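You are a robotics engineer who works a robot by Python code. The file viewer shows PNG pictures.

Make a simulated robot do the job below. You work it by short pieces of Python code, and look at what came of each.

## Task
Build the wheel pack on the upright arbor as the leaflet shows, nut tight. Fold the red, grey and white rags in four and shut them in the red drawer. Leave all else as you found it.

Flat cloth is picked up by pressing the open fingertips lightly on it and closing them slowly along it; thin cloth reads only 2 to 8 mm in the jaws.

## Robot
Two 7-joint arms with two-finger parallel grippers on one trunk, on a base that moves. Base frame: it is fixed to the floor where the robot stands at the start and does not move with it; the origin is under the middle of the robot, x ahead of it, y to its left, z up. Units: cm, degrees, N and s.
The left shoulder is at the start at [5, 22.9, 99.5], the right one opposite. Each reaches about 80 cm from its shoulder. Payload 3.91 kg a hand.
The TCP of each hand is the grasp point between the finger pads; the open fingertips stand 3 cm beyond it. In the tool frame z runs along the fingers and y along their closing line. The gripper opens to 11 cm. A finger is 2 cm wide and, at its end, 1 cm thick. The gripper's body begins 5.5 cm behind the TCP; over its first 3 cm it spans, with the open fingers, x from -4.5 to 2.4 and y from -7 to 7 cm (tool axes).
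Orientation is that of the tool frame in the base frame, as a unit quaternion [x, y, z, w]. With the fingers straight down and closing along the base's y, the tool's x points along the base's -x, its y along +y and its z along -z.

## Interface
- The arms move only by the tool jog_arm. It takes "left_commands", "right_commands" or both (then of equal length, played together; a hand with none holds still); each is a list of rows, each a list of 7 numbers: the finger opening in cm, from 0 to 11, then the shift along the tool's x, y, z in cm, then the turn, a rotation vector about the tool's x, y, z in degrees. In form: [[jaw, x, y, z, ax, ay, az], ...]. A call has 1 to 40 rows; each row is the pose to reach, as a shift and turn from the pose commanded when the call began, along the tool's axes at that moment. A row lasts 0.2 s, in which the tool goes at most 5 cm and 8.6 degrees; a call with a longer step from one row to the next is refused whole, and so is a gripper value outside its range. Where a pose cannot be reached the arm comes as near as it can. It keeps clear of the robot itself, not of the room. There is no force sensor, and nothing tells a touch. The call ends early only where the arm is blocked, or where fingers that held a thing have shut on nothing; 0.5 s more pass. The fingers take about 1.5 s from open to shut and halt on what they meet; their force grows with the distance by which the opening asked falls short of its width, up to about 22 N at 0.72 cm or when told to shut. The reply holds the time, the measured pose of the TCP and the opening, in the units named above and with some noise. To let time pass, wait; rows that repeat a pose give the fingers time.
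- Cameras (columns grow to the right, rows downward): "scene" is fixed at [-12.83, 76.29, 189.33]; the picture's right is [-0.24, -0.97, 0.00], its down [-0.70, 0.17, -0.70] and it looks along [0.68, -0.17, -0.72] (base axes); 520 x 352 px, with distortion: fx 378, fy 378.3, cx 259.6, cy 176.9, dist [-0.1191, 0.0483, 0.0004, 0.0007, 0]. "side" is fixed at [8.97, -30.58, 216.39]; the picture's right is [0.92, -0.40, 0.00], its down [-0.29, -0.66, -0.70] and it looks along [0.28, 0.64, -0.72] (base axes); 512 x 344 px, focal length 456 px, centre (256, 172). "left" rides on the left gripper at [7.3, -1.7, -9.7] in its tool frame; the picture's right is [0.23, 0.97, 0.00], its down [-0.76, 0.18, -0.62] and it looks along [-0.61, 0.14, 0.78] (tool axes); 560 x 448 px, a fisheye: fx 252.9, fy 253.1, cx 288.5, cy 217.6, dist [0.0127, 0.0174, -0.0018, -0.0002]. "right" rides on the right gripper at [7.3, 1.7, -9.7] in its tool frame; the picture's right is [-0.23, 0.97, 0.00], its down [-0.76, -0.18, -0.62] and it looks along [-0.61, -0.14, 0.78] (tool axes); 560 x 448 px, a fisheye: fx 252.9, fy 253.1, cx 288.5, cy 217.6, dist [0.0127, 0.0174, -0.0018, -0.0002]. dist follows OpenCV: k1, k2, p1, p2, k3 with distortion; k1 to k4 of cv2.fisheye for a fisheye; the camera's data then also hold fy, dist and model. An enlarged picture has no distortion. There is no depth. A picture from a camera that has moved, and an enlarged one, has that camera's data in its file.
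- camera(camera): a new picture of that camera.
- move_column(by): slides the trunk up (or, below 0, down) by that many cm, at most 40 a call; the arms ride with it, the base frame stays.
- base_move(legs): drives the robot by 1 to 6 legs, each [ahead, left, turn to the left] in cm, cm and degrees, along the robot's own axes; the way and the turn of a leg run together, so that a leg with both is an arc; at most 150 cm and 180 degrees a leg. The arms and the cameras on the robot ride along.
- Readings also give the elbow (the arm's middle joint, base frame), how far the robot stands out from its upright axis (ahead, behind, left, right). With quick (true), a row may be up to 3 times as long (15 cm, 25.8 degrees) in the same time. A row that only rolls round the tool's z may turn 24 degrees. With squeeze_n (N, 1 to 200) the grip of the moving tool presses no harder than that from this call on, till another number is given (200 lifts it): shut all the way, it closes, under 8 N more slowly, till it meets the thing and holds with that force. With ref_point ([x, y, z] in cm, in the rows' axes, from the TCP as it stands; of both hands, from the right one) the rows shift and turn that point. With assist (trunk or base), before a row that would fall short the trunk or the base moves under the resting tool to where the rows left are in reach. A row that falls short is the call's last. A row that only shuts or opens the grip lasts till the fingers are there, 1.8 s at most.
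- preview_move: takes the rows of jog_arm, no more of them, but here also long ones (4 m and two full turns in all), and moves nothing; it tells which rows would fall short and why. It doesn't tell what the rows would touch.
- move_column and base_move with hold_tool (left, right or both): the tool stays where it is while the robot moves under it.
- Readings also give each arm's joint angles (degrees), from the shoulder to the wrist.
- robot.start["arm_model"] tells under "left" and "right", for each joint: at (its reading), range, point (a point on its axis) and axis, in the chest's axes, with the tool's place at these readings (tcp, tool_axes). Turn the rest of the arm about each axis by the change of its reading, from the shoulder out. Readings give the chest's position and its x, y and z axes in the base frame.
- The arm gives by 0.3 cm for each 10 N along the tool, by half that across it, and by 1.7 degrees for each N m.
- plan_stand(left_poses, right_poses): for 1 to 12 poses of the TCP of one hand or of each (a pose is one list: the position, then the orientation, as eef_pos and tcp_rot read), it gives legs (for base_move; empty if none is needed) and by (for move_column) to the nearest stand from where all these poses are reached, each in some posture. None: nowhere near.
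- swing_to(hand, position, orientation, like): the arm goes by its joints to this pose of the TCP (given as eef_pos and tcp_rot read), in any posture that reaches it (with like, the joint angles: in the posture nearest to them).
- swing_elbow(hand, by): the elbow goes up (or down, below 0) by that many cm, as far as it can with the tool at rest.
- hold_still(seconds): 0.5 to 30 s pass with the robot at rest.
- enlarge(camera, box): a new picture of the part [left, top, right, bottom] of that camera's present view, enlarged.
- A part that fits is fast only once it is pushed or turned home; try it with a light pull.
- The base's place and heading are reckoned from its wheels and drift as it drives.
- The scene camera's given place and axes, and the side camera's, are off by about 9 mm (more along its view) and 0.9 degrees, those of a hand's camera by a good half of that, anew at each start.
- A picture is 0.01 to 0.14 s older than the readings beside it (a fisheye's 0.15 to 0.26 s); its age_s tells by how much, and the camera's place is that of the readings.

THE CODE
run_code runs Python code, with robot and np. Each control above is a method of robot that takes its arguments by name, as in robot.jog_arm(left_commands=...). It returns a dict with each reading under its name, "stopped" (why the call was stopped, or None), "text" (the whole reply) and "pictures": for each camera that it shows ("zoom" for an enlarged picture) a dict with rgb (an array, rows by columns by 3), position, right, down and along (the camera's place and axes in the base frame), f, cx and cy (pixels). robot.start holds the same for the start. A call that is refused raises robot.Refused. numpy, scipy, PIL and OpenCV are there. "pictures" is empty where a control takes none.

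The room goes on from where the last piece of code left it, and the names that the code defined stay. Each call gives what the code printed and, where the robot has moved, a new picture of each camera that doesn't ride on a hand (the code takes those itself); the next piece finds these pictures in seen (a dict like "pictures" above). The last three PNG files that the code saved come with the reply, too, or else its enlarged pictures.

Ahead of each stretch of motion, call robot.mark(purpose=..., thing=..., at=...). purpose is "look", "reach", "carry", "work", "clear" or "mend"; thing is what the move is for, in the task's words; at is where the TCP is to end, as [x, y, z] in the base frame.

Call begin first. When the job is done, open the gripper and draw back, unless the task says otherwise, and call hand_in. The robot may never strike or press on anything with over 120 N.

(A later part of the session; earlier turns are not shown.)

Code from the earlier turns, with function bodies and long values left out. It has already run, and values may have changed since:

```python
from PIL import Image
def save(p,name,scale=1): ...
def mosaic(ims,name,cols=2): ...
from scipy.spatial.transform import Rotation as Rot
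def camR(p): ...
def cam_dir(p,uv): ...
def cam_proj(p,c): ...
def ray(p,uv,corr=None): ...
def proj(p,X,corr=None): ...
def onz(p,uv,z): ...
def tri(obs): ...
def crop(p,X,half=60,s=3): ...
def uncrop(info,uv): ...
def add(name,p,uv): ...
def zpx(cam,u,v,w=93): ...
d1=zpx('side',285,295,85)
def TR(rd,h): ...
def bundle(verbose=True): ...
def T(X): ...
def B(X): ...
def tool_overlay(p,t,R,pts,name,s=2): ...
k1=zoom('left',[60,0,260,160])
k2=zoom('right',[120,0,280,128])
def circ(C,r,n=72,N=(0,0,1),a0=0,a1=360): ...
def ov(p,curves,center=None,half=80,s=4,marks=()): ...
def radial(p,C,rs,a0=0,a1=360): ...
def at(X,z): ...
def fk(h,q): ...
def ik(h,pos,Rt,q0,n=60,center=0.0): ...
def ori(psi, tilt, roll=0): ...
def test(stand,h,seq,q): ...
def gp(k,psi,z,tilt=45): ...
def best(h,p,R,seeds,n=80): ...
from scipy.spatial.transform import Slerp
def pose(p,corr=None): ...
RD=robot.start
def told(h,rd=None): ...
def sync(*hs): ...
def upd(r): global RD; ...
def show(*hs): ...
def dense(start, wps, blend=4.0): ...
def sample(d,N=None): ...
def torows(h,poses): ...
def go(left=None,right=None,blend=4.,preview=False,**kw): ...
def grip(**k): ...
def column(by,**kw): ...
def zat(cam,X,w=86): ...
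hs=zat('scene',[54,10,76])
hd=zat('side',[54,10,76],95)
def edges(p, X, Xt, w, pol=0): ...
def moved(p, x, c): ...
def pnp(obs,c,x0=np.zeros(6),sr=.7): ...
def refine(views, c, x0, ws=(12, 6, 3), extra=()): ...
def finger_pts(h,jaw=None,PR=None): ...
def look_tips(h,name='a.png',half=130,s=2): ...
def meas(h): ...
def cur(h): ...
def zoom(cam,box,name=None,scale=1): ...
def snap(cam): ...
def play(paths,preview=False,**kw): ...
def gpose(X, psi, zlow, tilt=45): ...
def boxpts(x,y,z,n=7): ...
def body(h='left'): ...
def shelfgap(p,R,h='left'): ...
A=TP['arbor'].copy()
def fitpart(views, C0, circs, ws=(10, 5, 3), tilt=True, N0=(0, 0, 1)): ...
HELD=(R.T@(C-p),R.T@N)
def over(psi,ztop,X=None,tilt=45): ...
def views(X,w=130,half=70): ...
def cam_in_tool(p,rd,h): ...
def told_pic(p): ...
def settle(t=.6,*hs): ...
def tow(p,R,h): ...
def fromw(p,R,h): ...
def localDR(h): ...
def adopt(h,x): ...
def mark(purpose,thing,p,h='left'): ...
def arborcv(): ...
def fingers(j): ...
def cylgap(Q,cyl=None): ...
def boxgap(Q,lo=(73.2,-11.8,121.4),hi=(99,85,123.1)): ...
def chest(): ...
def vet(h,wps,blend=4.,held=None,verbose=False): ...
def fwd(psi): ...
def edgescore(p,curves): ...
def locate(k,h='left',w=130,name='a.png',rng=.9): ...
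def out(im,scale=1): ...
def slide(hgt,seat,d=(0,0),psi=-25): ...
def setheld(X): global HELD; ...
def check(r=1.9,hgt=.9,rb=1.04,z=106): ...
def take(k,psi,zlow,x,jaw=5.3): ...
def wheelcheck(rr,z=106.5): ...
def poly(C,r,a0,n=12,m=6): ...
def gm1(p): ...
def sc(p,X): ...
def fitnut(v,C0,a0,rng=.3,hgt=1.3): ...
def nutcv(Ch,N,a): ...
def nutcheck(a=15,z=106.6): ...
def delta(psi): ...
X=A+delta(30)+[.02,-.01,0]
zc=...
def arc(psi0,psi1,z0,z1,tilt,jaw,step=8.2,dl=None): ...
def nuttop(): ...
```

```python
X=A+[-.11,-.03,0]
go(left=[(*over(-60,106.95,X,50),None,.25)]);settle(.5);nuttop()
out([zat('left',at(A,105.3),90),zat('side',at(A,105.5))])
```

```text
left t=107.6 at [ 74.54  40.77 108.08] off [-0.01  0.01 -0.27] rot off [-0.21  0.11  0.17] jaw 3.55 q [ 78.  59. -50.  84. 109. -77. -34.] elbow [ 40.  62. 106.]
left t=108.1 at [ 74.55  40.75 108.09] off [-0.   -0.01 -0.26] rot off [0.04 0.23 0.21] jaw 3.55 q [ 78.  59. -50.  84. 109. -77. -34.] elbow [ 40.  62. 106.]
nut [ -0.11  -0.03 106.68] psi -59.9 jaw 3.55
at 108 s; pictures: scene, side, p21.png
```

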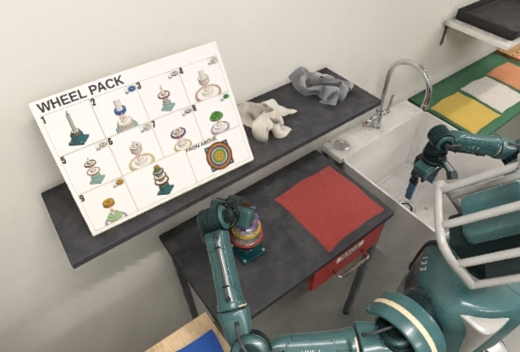

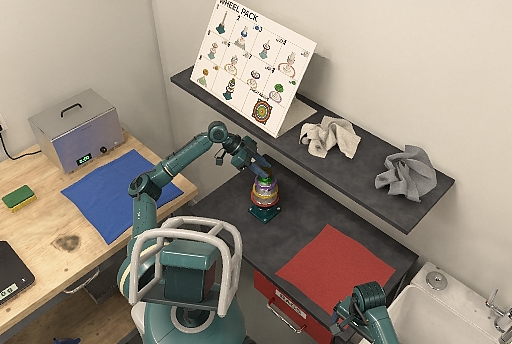

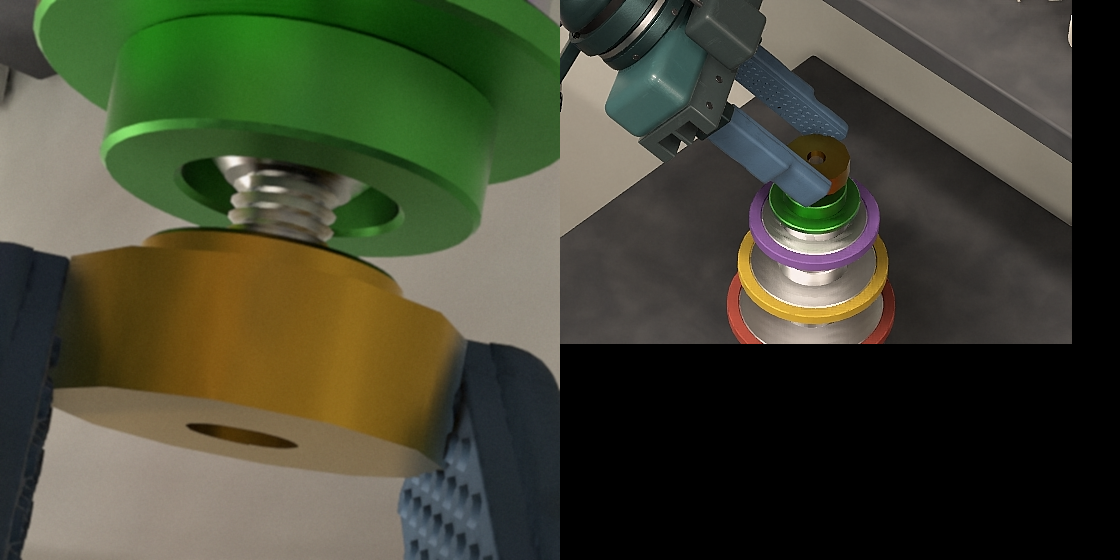

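```python
DPS=np.array([-90,-60,-25,0,30.]);DXY=np.array([[-.15,-.03],[-.11,-.03],[-.05,-.01],[-.1,.03],[-.19,.07]])
def delta(psi): return np.r_[np.interp(psi,DPS,DXY[:,0]),np.interp(psi,DPS,DXY[:,1]),0]
R70=ori(0,70);HELD50=HELD
HELD70=(np.array([1.,0,3])+R70.T@np.array([-.7,0,1.3]),R70.T@np.array([0,0,1.]));print(HELD70)
ZN=106.66;TURN=90
p,R=cur('left');p0=over(-60,106.68,A+delta(-60),50)
HELD=HELD70
back=[]
n=14;w=np.ones(n);w[0]=w[-1]=.5
for a in np.cumsum(w)/w.sum():
    psi=-60+90*a;b=min(1,a*1.3);Rr=ori(psi,50+20*b);c=HELD50[0]*(1-b)+HELD70[0]*b
    back.append((at(A+delta(psi),ZN)-Rr@c,Rr,5.3))
fw=arc(30,-90,ZN,ZN-.05,70,0)
print(min(boxgap(p_+body()@R_.T) for p_,R_,j in back+fw),min(cylgap(p_+body()@R_.T) for p_,R_,j in back+fw))
seq=[(*p0,0),(*p0,5.3)]+back
play({'left':seq+[(back[-1][0],back[-1][1],0)]+fw},preview=True)
mark('work','nut',fw[-1][0])
play({'left':seq});show('left')
v0=zat('left',at(A,105.6),110);p,R=meas('left')
im0=ov(v0,[poly(p+R@HELD[0],1.9,15)]+finger_pts('left'),s=1);out([im0,zat('scene',at(A,105.5))])
```

```text
(array([0.02, 0.  , 1.9 ]), array([-0.94,  0.  , -0.34]))
2.539232139372698 6.221444643648942
every row is in reach
left t=112.0 at [ 73.76  38.51 107.33] off [-0.05  0.01  0.01] rot off [-0.09 -0.09  0.22] jaw 5.33 q [  77.   44.  -64.  117.   15. -107.   76.] elbow [ 46.  56. 104.]
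at 112 s; pictures: scene, side, p22.png
```

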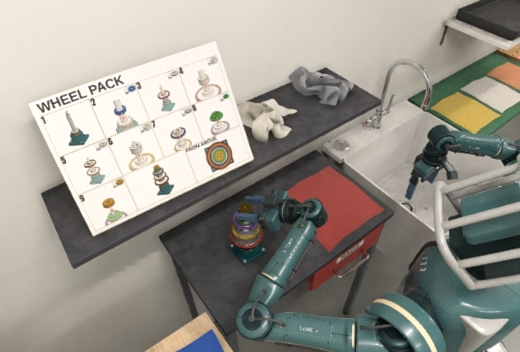

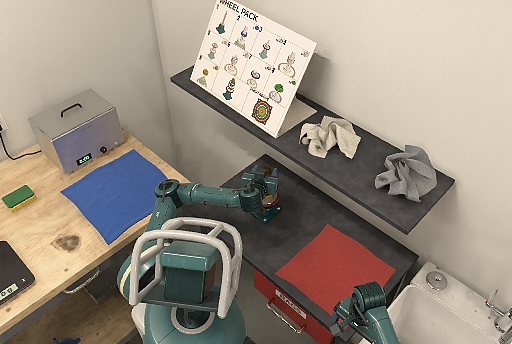

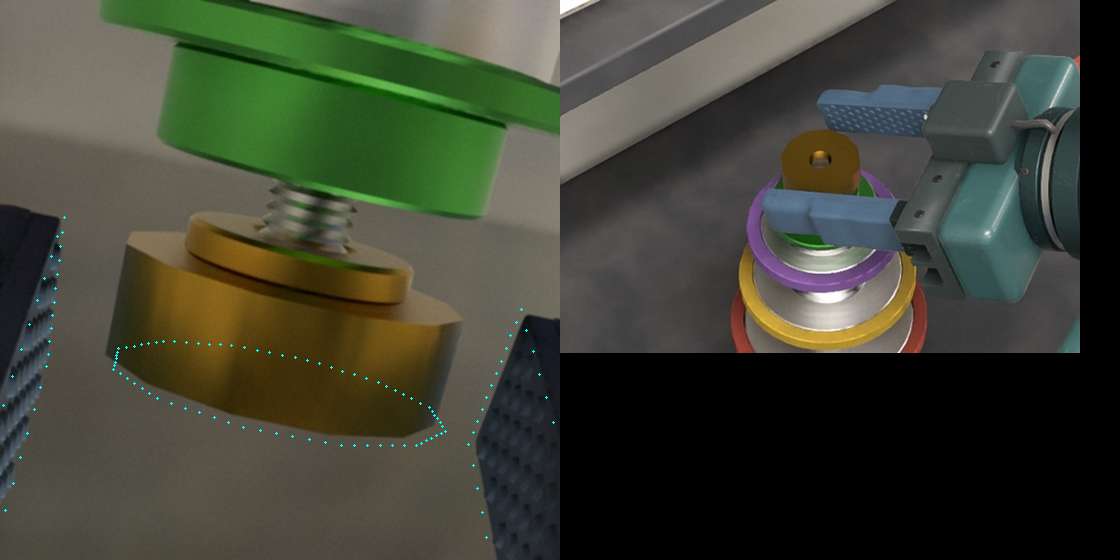

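```python
PITCH=.15
def stroke(first=False):
    global ZN,TURN
    seq=[]
    if not first:
        p,R=cur('left');seq=[(p,R,5.2)]+arc(-90,30,ZN,ZN,70,5.2)
    p,R=(seq[-1][:2] if seq else cur('left'))
    seq+=[(p,R,0)]+arc(30,-90,ZN,ZN-PITCH/3,70,0)
    ok=play({'left':seq});ZN-=PITCH/3;TURN+=120;show('left');nuttop();return ok
def gapview(): return zat('left',at(A,104.9),93)
ims=[]
for i in range(3):
    if not stroke(i==0): break
    ims.append(gapview())
out(ims)
```

```text
left t=116.2 at [ 75.32  41.03 107.45] off [-0.06 -0.04  0.18] rot off [-0.44 -0.   -0.02] jaw 3.55 q [ 78.  47. -50.  53. 135. -96. -73.] elbow [ 45.  57. 105.]
nut [ -0.21  -0.08 106.8 ] psi -90.0 jaw 3.55
left t=124.4 at [ 75.31  41.11 107.41] off [-0.07  0.04  0.19] rot off [-0.33 -0.05  0.08] jaw 3.55 q [ 79.  48. -54.  53. 138. -95. -74.] elbow [ 45.  58. 106.]
nut [ -0.21   0.01 106.76] psi -89.9 jaw 3.55
left t=132.8 at [ 75.32  41.15 107.3 ] off [-0.06  0.08  0.13] rot off [-0.18  0.02  0.23] jaw 3.55 q [ 81.  49. -59.  53. 141. -94. -75.] elbow [ 45.  58. 106.]
nut [ -0.2    0.05 106.64] psi -89.8 jaw 3.55
at 133 s; pictures: scene, side, p23.png
```

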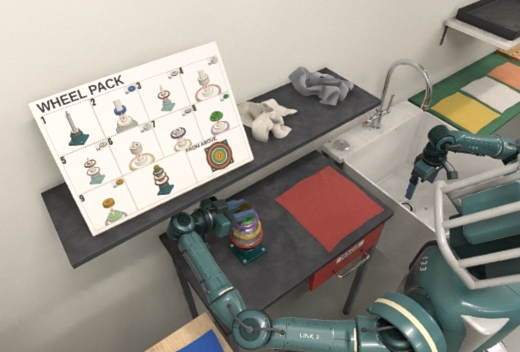

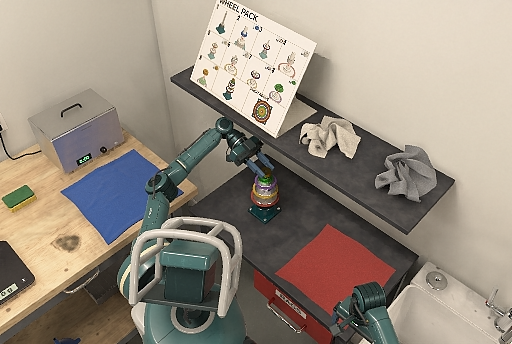

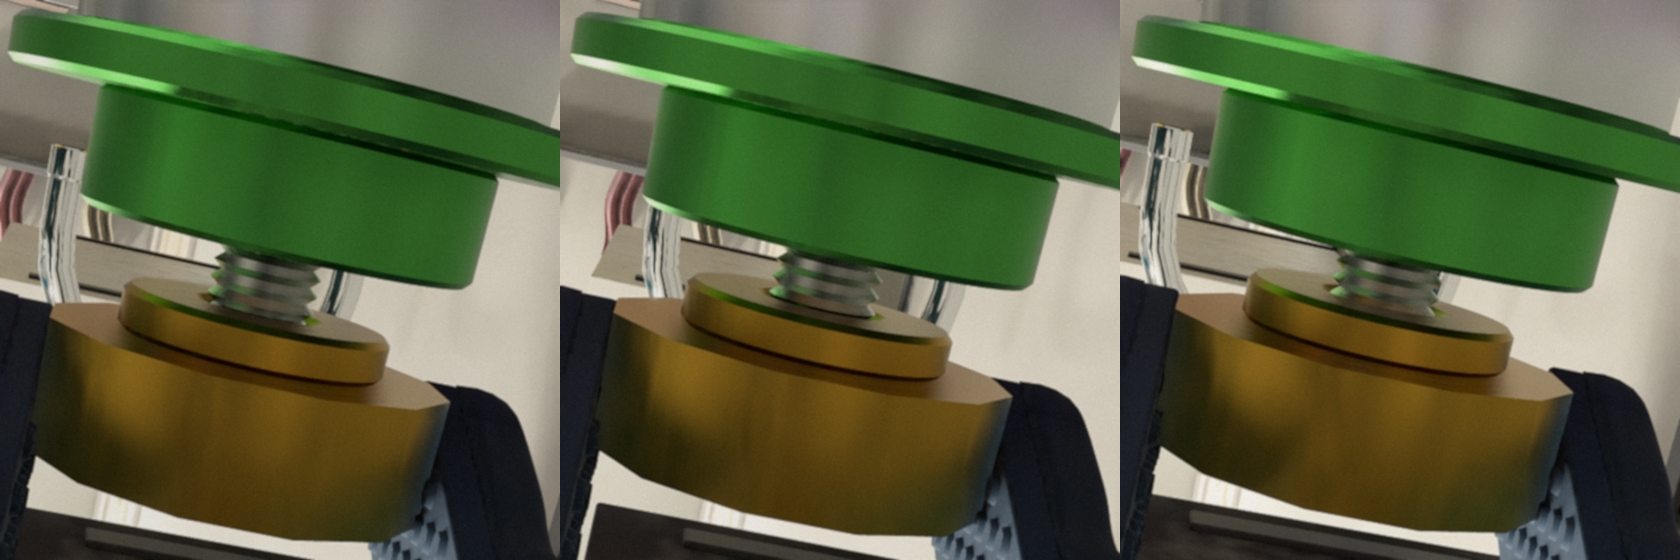

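```python
DXY[0]=[-.2,.02]
def arc(psi0,psi1,z0,z1,tilt,jaw,step=8.3):
    n=int(np.ceil(abs(psi1-psi0)/step))+1;w=np.ones(n);w[0]=w[-1]=.5;s=np.cumsum(w)/w.sum();o=[]
    for a in s:
        psi=psi0+a*(psi1-psi0);o.append((*over(psi,z0+a*(z1-z0)+.13*(30-psi)/120,A+delta(psi),tilt),jaw))
    return o
ims=[]
for i in range(6):
    if not stroke(): break
    ims.append(gapview())
    if abs(np.degrees(Rot.from_matrix(meas('left')[1]@cur('left')[1].T).as_rotvec())[2])>.8: break
mosaic(ims,'g1.png',3)
```

```text
left t=141.1 at [ 75.33  41.18 107.31] off [-0.01  0.06  0.06] rot off [-0.41  0.03  0.46] jaw 3.55 q [ 82.  49. -62.  53. 143. -93. -76.] elbow [ 45.  58. 107.]
nut [ -0.19   0.08 106.66] psi -89.5 jaw 3.55
left t=149.5 at [ 75.34  41.19 107.25] off [0.01 0.08 0.05] rot off [ 0.12 -0.17  0.2 ] jaw 3.55 q [ 85.  50. -68.  53. 146. -92. -77.] elbow [ 45.  59. 107.]
nut [ -0.18   0.1  106.58] psi -89.7 jaw 3.55
left t=158.2 at [ 75.36  41.2  107.17] off [0.02 0.08 0.02] rot off [ 0.2  -0.12  0.17] jaw 3.55 q [ 86.  50. -69.  53. 146. -92. -78.] elbow [ 45.  59. 107.]
nut [ -0.17   0.1  106.5 ] psi -89.8 jaw 3.55
left t=166.3 at [ 75.34  41.24 107.17] off [0.01 0.12 0.07] rot off [-0.14 -0.1   0.51] jaw 3.55 q [ 85.  50. -69.  53. 147. -92. -78.] elbow [ 45.  59. 107.]
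nut [ -0.17   0.14 106.51] psi -89.5 jaw 3.55
left t=174.5 at [ 75.35  41.21 107.13] off [0.02 0.09 0.08] rot off [-0.14 -0.1   0.51] jaw 3.55 q [ 85.  50. -68.  53. 146. -92. -78.] elbow [ 45.  59. 107.]
nut [ -0.16   0.11 106.47] psi -89.5 jaw 3.55
left t=183.1 at [ 75.34  41.25 106.99] off [ 0.    0.13 -0.01] rot off [ 0.2  -0.12  0.17] jaw 3.55 q [ 86.  50. -70.  53. 147. -92. -78.] elbow [ 45.  59. 108.]
nut [ -0.19   0.16 106.32] psi -89.8 jaw 3.55
at 183 s; pictures: scene, side, g1.png
```

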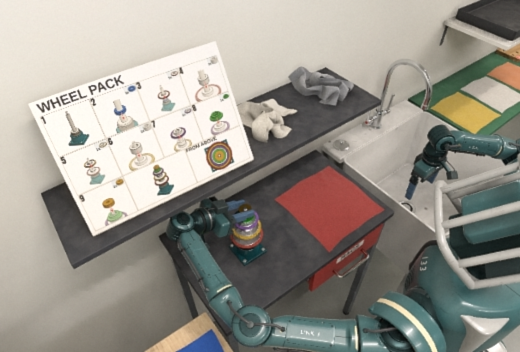

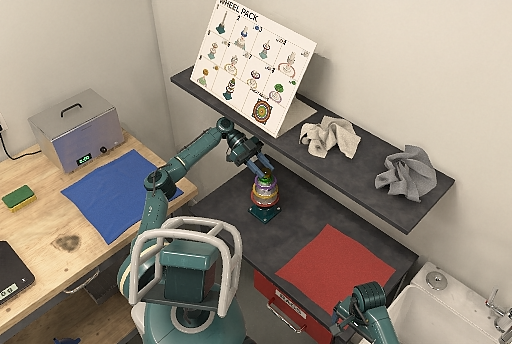

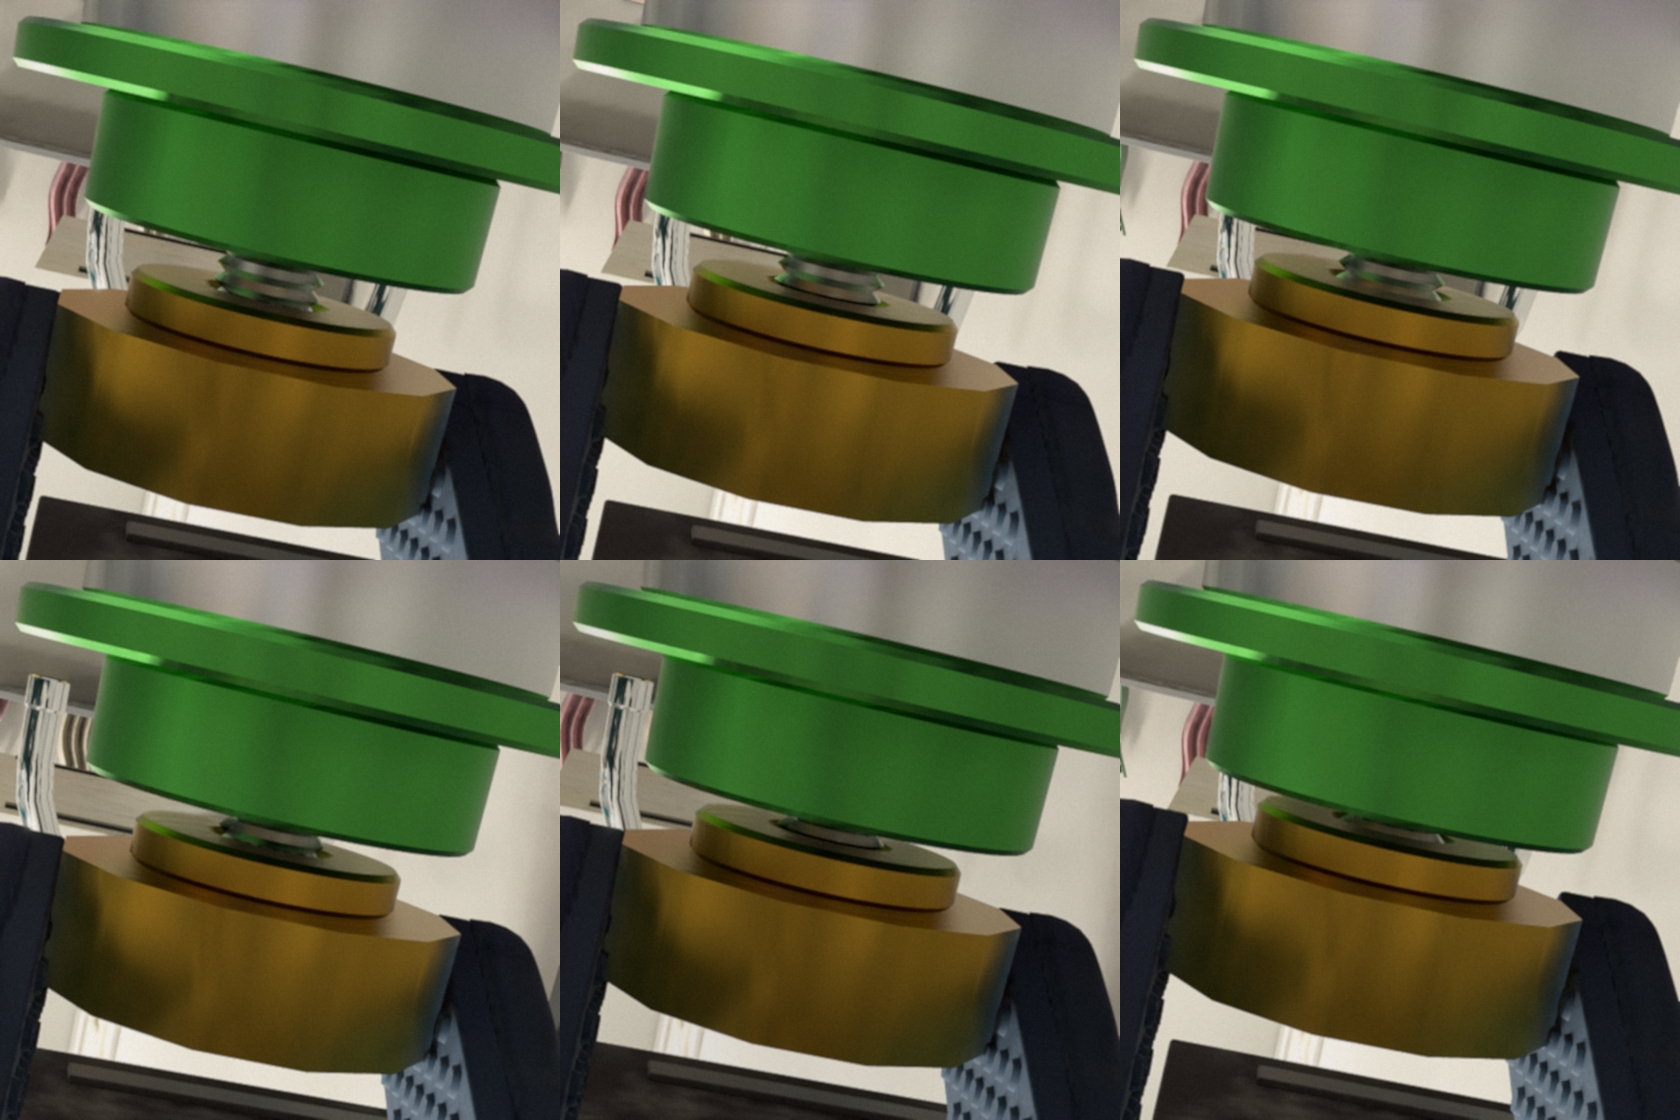

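```python
DXY[0]=[-.19,.11]
ims=[]
for i in range(2):
    if not stroke(): break
    ims.append(gapview())
    if abs(np.degrees(Rot.from_matrix(meas('left')[1]@cur('left')[1].T).as_rotvec())[2])>.9: break
print(TURN,ZN);out(ims)
```

```text
left t=191.5 at [ 75.33  41.24 106.94] off [-0.01  0.04 -0.01] rot off [ 0.09 -0.11  0.28] jaw 3.55 q [ 86.  50. -71.  53. 148. -92. -78.] elbow [ 44.  59. 108.]
nut [ -0.19   0.15 106.27] psi -89.7 jaw 3.55
left t=199.8 at [ 75.35  41.24 106.93] off [0.01 0.04 0.03] rot off [ 0.11 -0.02  0.41] jaw 3.55 q [ 85.  50. -68.  53. 146. -92. -78.] elbow [ 45.  59. 107.]
nut [ -0.16   0.15 106.26] psi -89.6 jaw 3.55
1410 106.11000000000003
at 200 s; pictures: scene, side, p24.png
```

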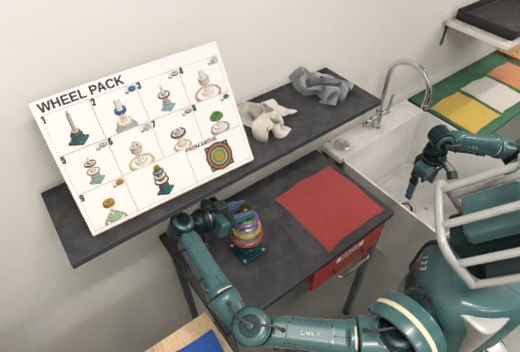

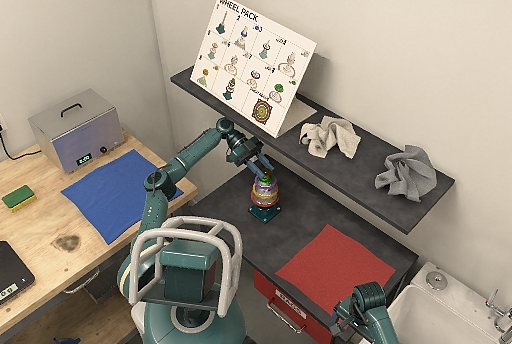

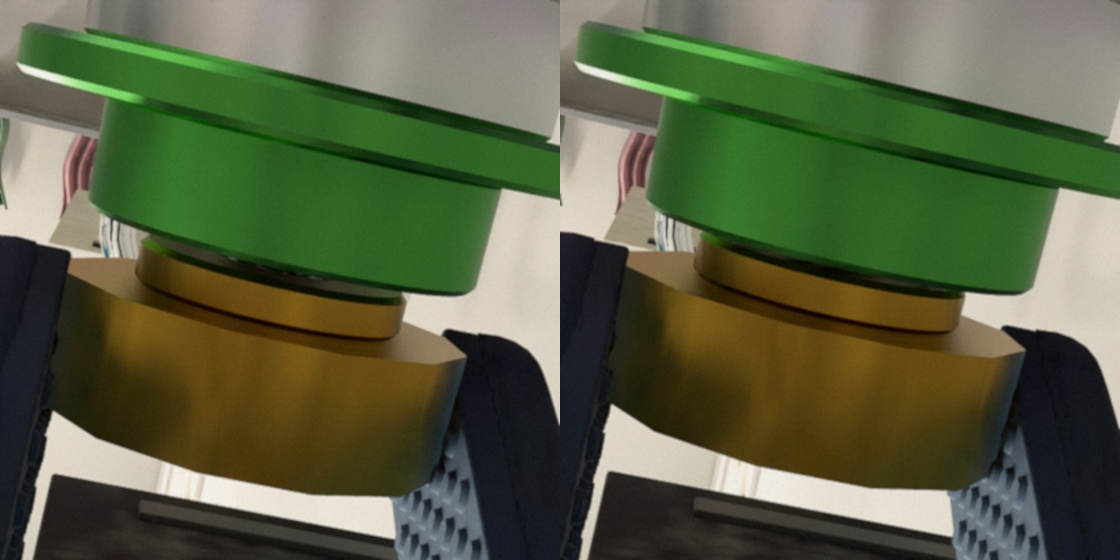

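```python
def yawoff(): return np.degrees(Rot.from_matrix(meas('left')[1]@cur('left')[1].T).as_rotvec())[2]
stroke();ims=[gapview()]
if abs(yawoff())<.9 and RD['left_opening']<3.6:
    p,R=cur('left');seq=[(p,R,5.2)]+arc(-90,30,ZN,ZN,70,5.2);seq+=[(*seq[-1][:2],0)]
    psi=30
    for k in range(3):
        play({'left':seq+arc(psi,psi-40,ZN,ZN-.0167,70,0)});seq=[];psi-=40;ZN-=.0167;TURN+=40;show('left');ims.append(gapview())
        if abs(yawoff())>.9 or RD['left_opening']>3.6: break
print(TURN,psi);out(ims)
```

```text
left t=208.2 at [ 75.35  41.25 106.81] off [ 0.    0.04 -0.04] rot off [-0.18 -0.28  0.25] jaw 3.55 q [ 85.  50. -69.  53. 147. -92. -78.] elbow [ 44.  59. 107.]
nut [ -0.18   0.15 106.15] psi -89.6 jaw 3.55
left t=214.6 at [ 73.64  39.76 106.71] off [-0.06  0.12 -0.04] rot off [ 0.29 -0.03  0.71] jaw 3.65 q [ 89.  72. -79. 122.  39. -50.  60.] elbow [ 35.  65. 109.]
1570 -10
at 215 s; pictures: scene, side, p25.png
```

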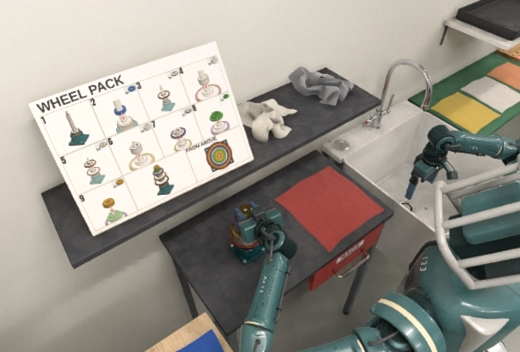

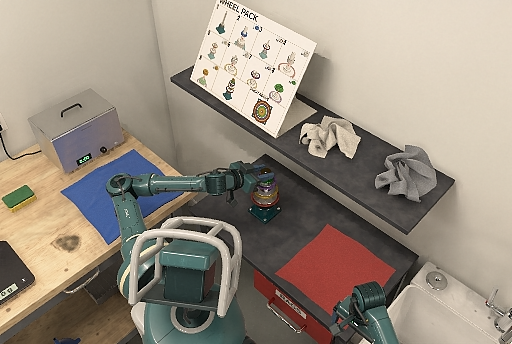

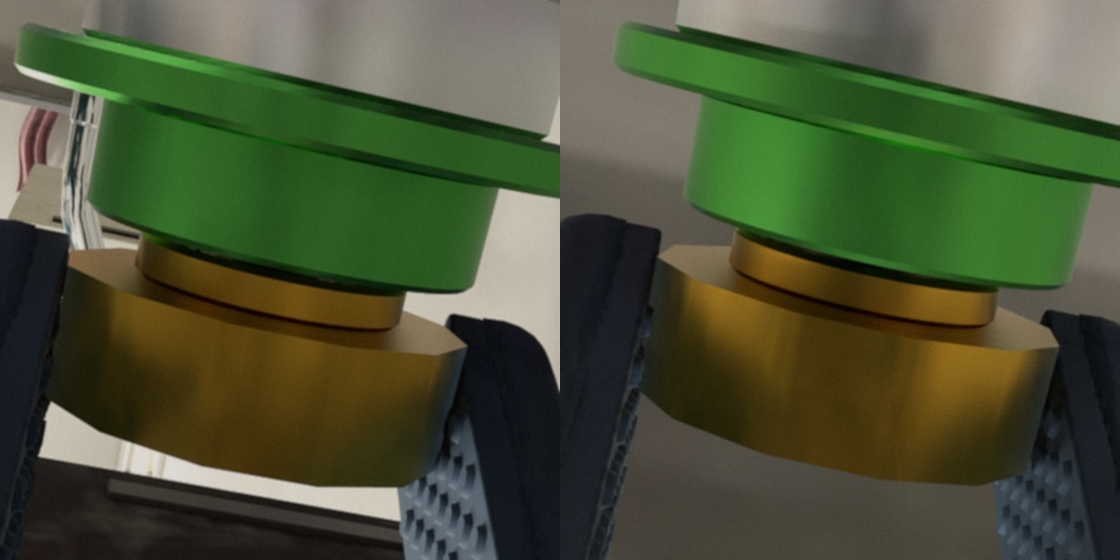

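```python
def nutangle():
    vs=[zat('side',at(A,106)),zat('scene',at(A,106))];vh=gapview()
    Cn=np.array([75.49,39.36,0])
    res=max((sum(sc(v_,poly(at(Cn,z),1.9,a)) for v_ in vs),z,a) for z in np.arange(105.8,106.3,.04) for a in np.arange(0,30,1.))
    print(res);return [ov(v_,[poly(at(Cn,res[1]),1.9,res[2])],at(A,106),56,5) for v_ in vs]+[vh['rgb']]
i1=nutangle()
play({'left':arc(-10,-40,ZN,ZN-.01,70,0,step=5)});show('left')
i2=nutangle();mosaic(i1+i2,'g2.png',3)
```

```text
(np.float64(27.571110170753556), np.float64(106.20000000000006), np.float64(15.0))
left t=216.7 at [ 74.12  40.7  106.8 ] off [0.02 0.25 0.03] rot off [ 0.04 -0.37  0.93] jaw 3.62 q [ 91.  77. -83. 106. 108. -28. -17.] elbow [ 32.  66. 109.]
(np.float64(29.593458208668235), np.float64(106.16000000000005), np.float64(13.0))
at 217 s; pictures: scene, side, g2.png
```

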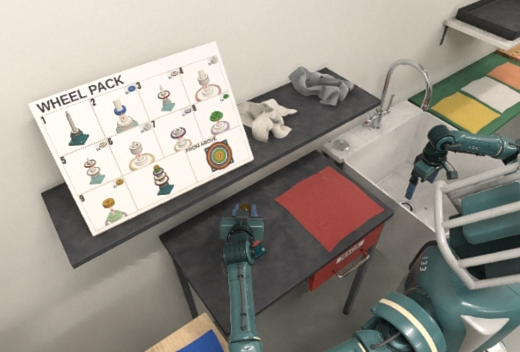

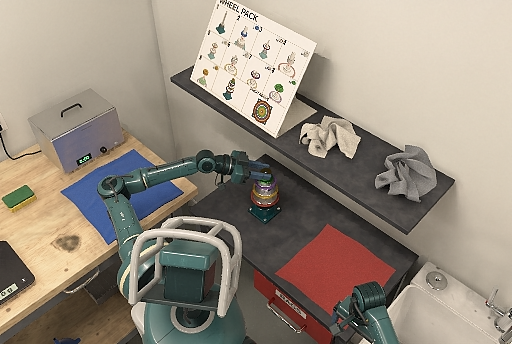

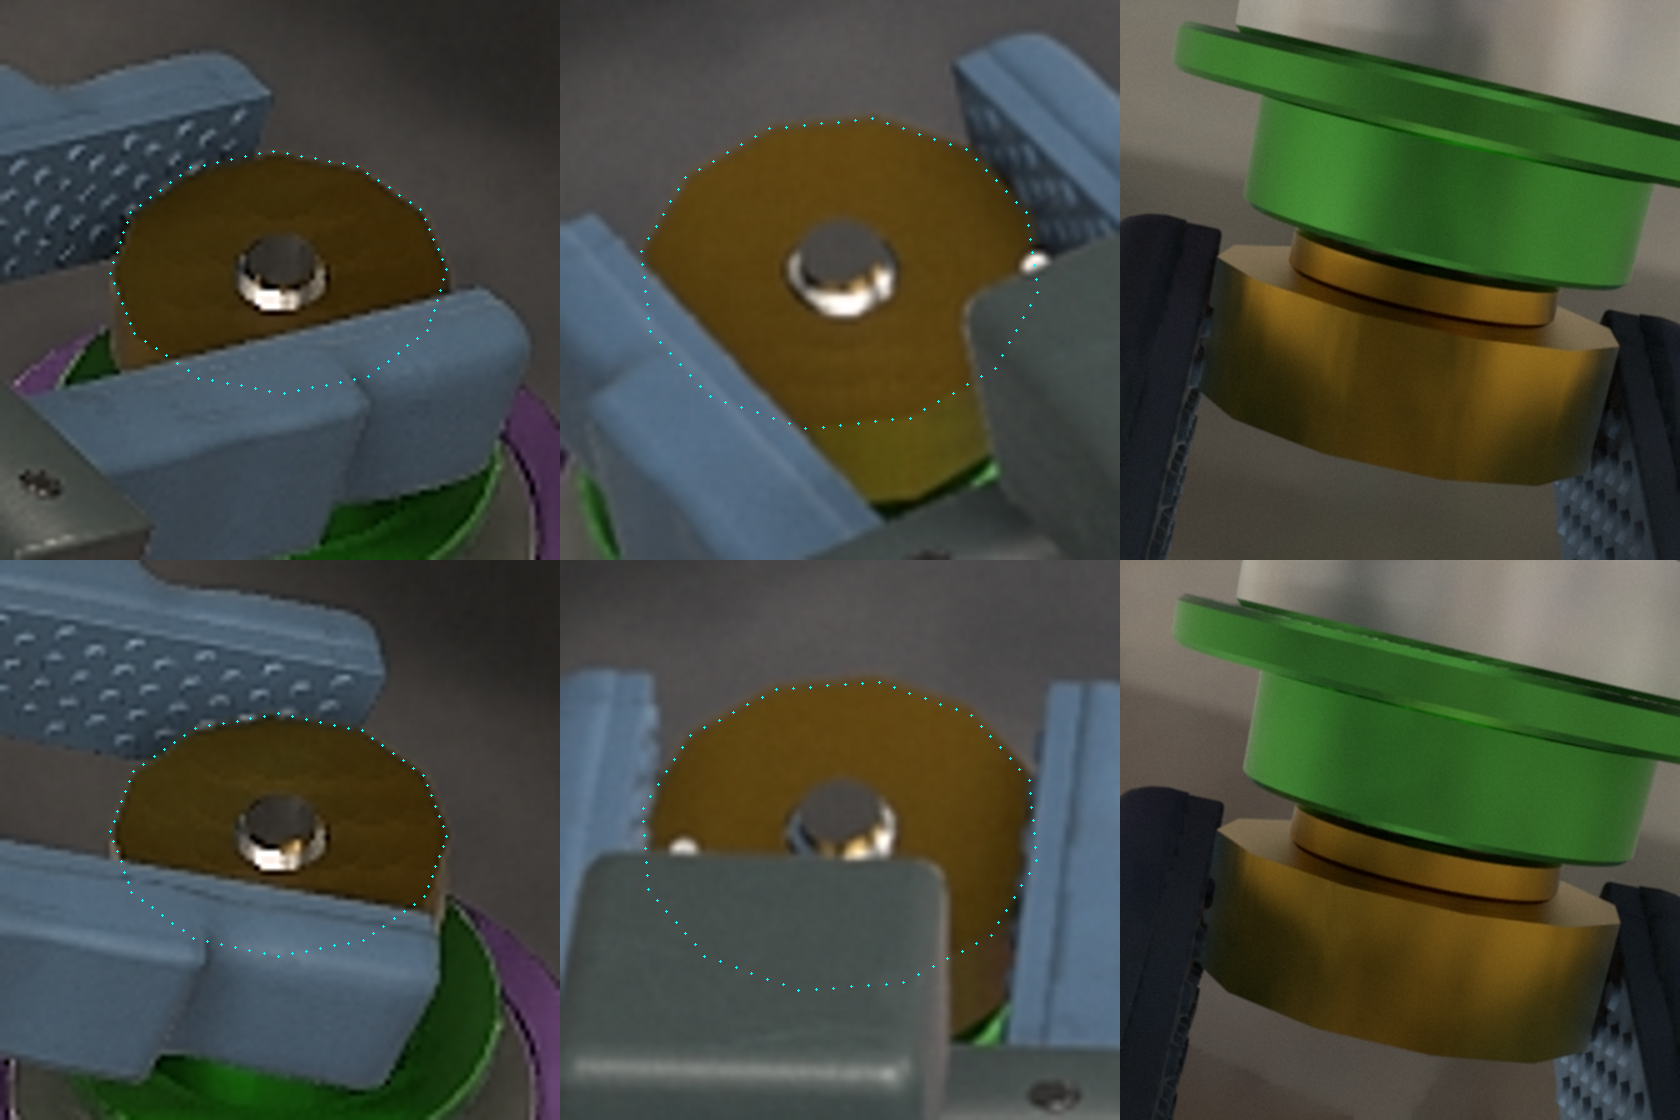

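```python
DXY[1]=[-.1,.12];DXY[2]=[-.07,.14];DXY[3]=[-.14,.12]
play({'left':arc(-40,-56,ZN-.01,ZN-.015,70,0,step=4)});show('left')
i3=nutangle();mosaic(i3,'g3.png',3)
```

```text
left t=217.9 at [ 74.49  41.03 106.78] off [ 0.04  0.11 -0.01] rot off [ 0.03 -0.18  0.14] jaw 3.6 q [ 84.  72. -74.  92. 137. -46. -52.] elbow [ 35.  65. 108.]
(np.float64(29.33876683397668), np.float64(106.16000000000005), np.float64(14.0))
at 218 s; pictures: scene, side, g3.png
```

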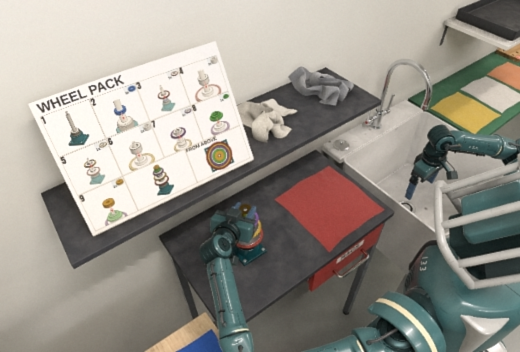

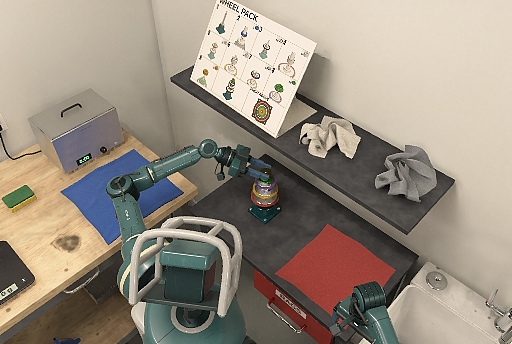

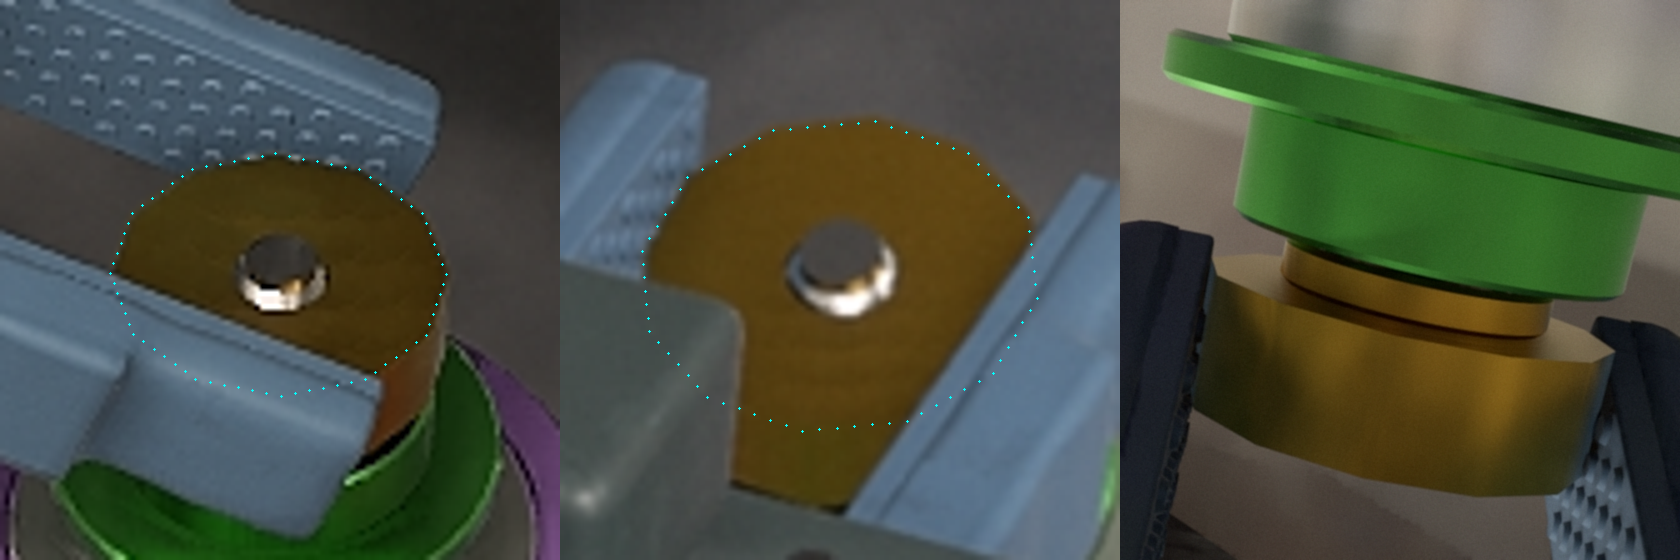

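```python
def Bpt(X): return B(X)
print('right knee front (start base frame)',B(tri([(k1,(240,243)),(k2,(310,108))])[0]),tri([(k1,(240,243)),(k2,(310,108))])[1])
print('handle posts',tri([(hs,(143,222)),(d1,(748-560,753-560))]),tri([(hs,(307,102)),(hd,(887-520,245))]))
print('handle bends',tri([(hs,(180,259)),(d1,(715-560,794-560))]),tri([(hs,(341,133)),(hd,(853-520,278))]))
b1=zoom('scene',[330,170,520,352]);b2=zoom('side',[110,200,320,344])
w1=zat('scene',[84,22,126],90);w2=zat('side',[84,22,126],90);y1=zat('scene',[86,-1,126],90);y2=zat('side',[86,-1,126],90)
out([b1,b2]);mosaic([ov(w1,[],s=2),ov(w2,[],s=2)],'w.png',2);mosaic([ov(y1,[],s=2),ov(y2,[],s=2)],'y.png',2)
```

```text
right knee front (start base frame) [ 23.24 -14.53  42.57] [0.23 0.23]
handle posts (array([56.27, 16.8 , 74.49]), array([0., 0.])) (array([56.16,  2.92, 74.44]), array([0.07, 0.07]))
handle bends (array([53.35, 16.58, 74.04]), array([0.04, 0.04])) (array([53.25,  3.04, 74.52]), array([0.07, 0.07]))
at 218 s; pictures: p26.png
```

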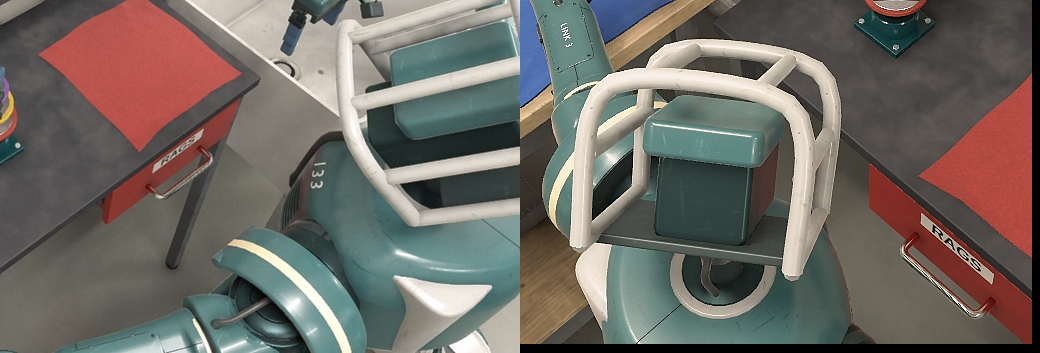

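```python
def big(p,s=1.9):
    im=Image.fromarray(p['rgb']);return np.array(im.resize((int(im.width*s),int(im.height*s)),Image.BICUBIC))
out([big(w1),big(w2)]);out([big(y1),big(y2)])
```

```text
at 218 s; pictures: p27.png, p28.png
```

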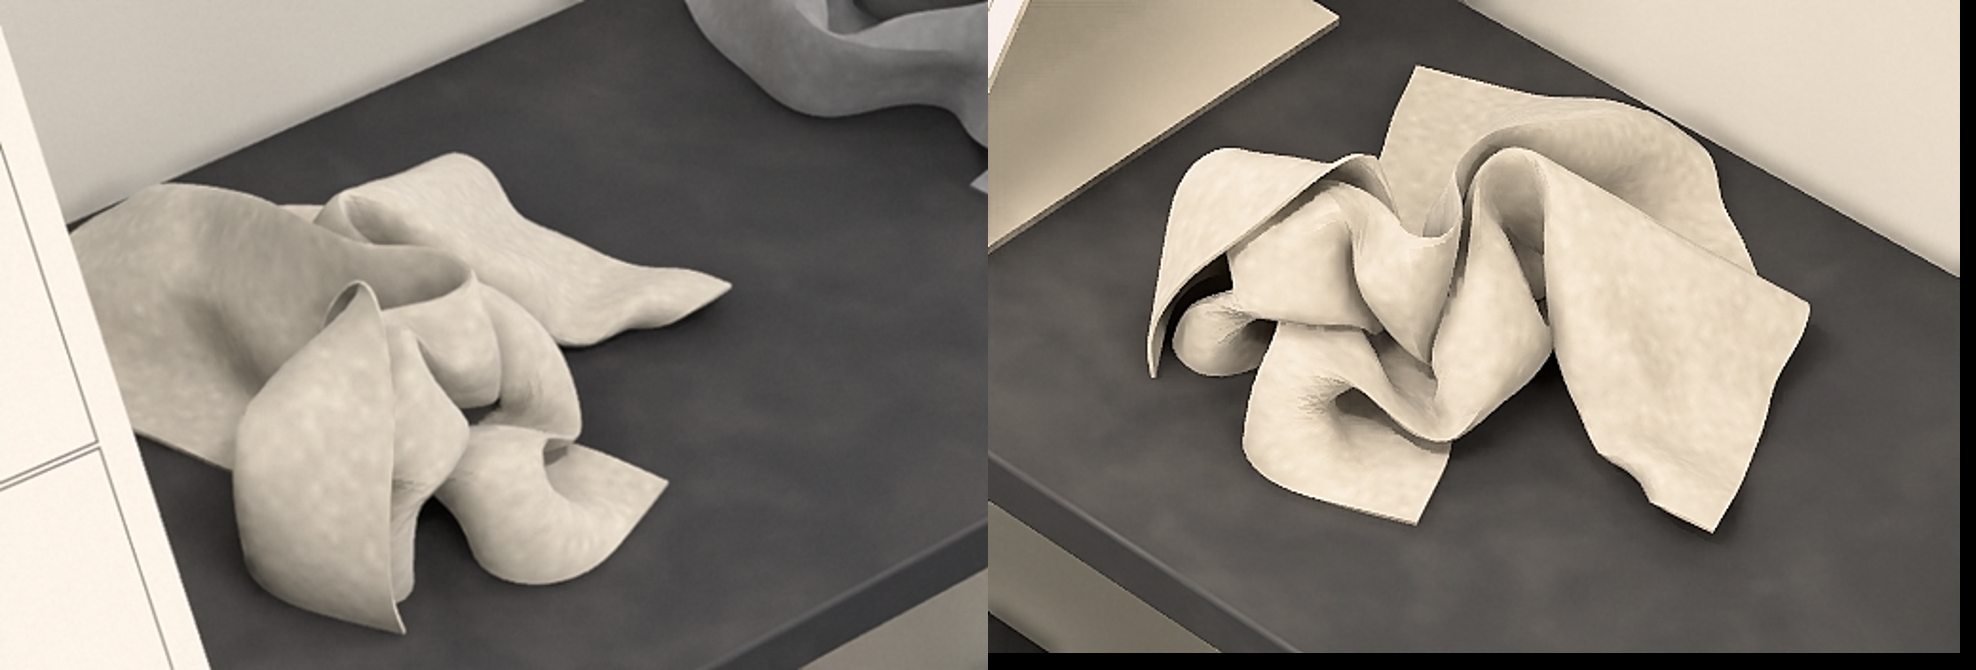

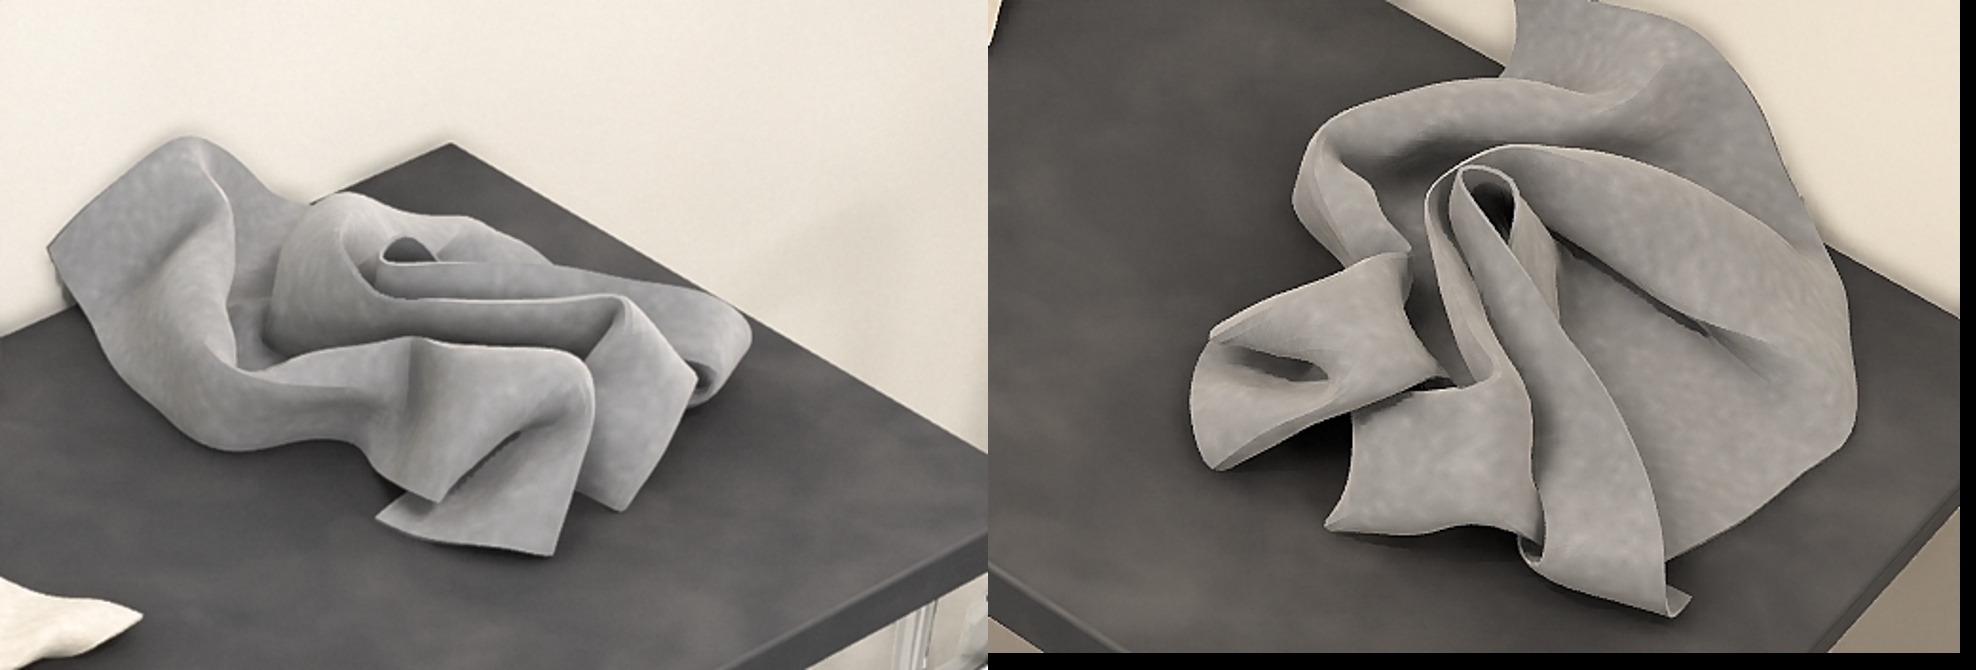

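```python
def tip(X,psi,tilt,roll=0):
    R=ori(psi,tilt,roll);c=np.array([np.clip(tilt/15,-1,1)*np.cos(np.radians(roll)),0,3.]) if roll in(0,180) else np.array([0,0,3.])
    return np.array(X,float)-R@c,R
def sim(stand,h,seq,q=None,steps=6):
    o=np.array(stand,float);q=np.array(RD[h+'_joint angles']) if q is None else q;p0,R0,_,_=fk(h,q);p0=p0+o
    for name,(p,R) in seq:
        sl=Slerp([0,1],Rot.from_matrix([R0,R]))
        for a in np.linspace(0,1,steps+1)[1:]: q,e,P=ik(h,p0+a*(p-p0)-o,sl(a).as_matrix(),q,30)
        W=P[[3,5]]+o;p0,R0=p,R
        print('%-6s %-9s'%(h,name),np.round(q),'err %.1f'%e,'elbow',np.round(W[0]),'shelf %.1f'%min(boxgap(p+body(h)@R.T),boxgap(np.linspace(W[0],W[1],9))-4.5))
    return q
for stand in[(16,7,110),(18,7,112)]:
    print(stand)
    for h,v in(('left',16.5),('right',-6.5)):
        sim(stand,h,[('mid',tip((70,v,95),0,35)),('far',tip((86,v,85.3),0,30)),('peak',tip((73,v,96),0,40)),('near',tip((60,v,86),0,50))])
```

```text
(16, 7, 110)
left   mid       [101.  32. -97. 107.  65. -78.  78.] err 0.0 elbow [ 48.  45. 115.] shelf 12.2
left   far       [ 88.  11. -98.  51.  72. -60.  47.] err 0.0 elbow [ 52.  34. 109.] shelf 11.5
left   peak      [102.  31. -99. 103.  61. -74.  78.] err 0.0 elbow [ 48.  44. 116.] shelf 11.0
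left   near      [  91.   32. -112.  133.   27.  -89.  110.] err 0.0 elbow [ 48.  45. 110.] shelf 23.2
right  mid       [  97.   39.  -92.  109. -117.   79. -107.] err 0.0 elbow [ 46. -34. 113.] shelf 12.2
right  far       [  86.   17.  -93.   55. -111.   62. -136.] err 0.0 elbow [ 51. -23. 108.] shelf 11.7
right  peak      [  98.   38.  -93.  106. -122.   76. -107.] err 0.0 elbow [ 46. -34. 113.] shelf 11.0
right  near      [  84.   44. -106.  137. -158.   87.  -79.] err 0.0 elbow [ 45. -36. 107.] shelf 30.1
(18, 7, 112)
left   mid       [ 98.  33. -97. 111.  61. -79.  82.] err 0.0 elbow [ 50.  45. 116.] shelf 12.2
left   far       [ 86.  15. -98.  59.  68. -60.  53.] err 0.0 elbow [ 53.  36. 110.] shelf 11.1
left   peak      [ 99.  32. -98. 108.  57. -76.  82.] err 0.0 elbow [ 50.  45. 116.] shelf 11.0
left   near      [  86.   32. -113.  135.   22.  -93.  112.] err 0.0 elbow [ 50.  45. 109.] shelf 21.5
right  mid       [  95.   41.  -93.  114. -120.   79. -103.] err 0.0 elbow [ 48. -35. 114.] shelf 12.2
right  far       [  85.   21.  -95.   63. -114.   61. -130.] err 0.0 elbow [ 53. -25. 109.] shelf 11.3
right  peak      [  96.   40.  -94.  111. -125.   76. -104.] err 0.0 elbow [ 48. -34. 114.] shelf 11.0
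right  near      [  81.   43. -109.  139. -163.   90.  -76.] err 0.0 elbow [ 46. -36. 107.] shelf 29.6
at 218 s; pictures: none, as the robot has not moved
```

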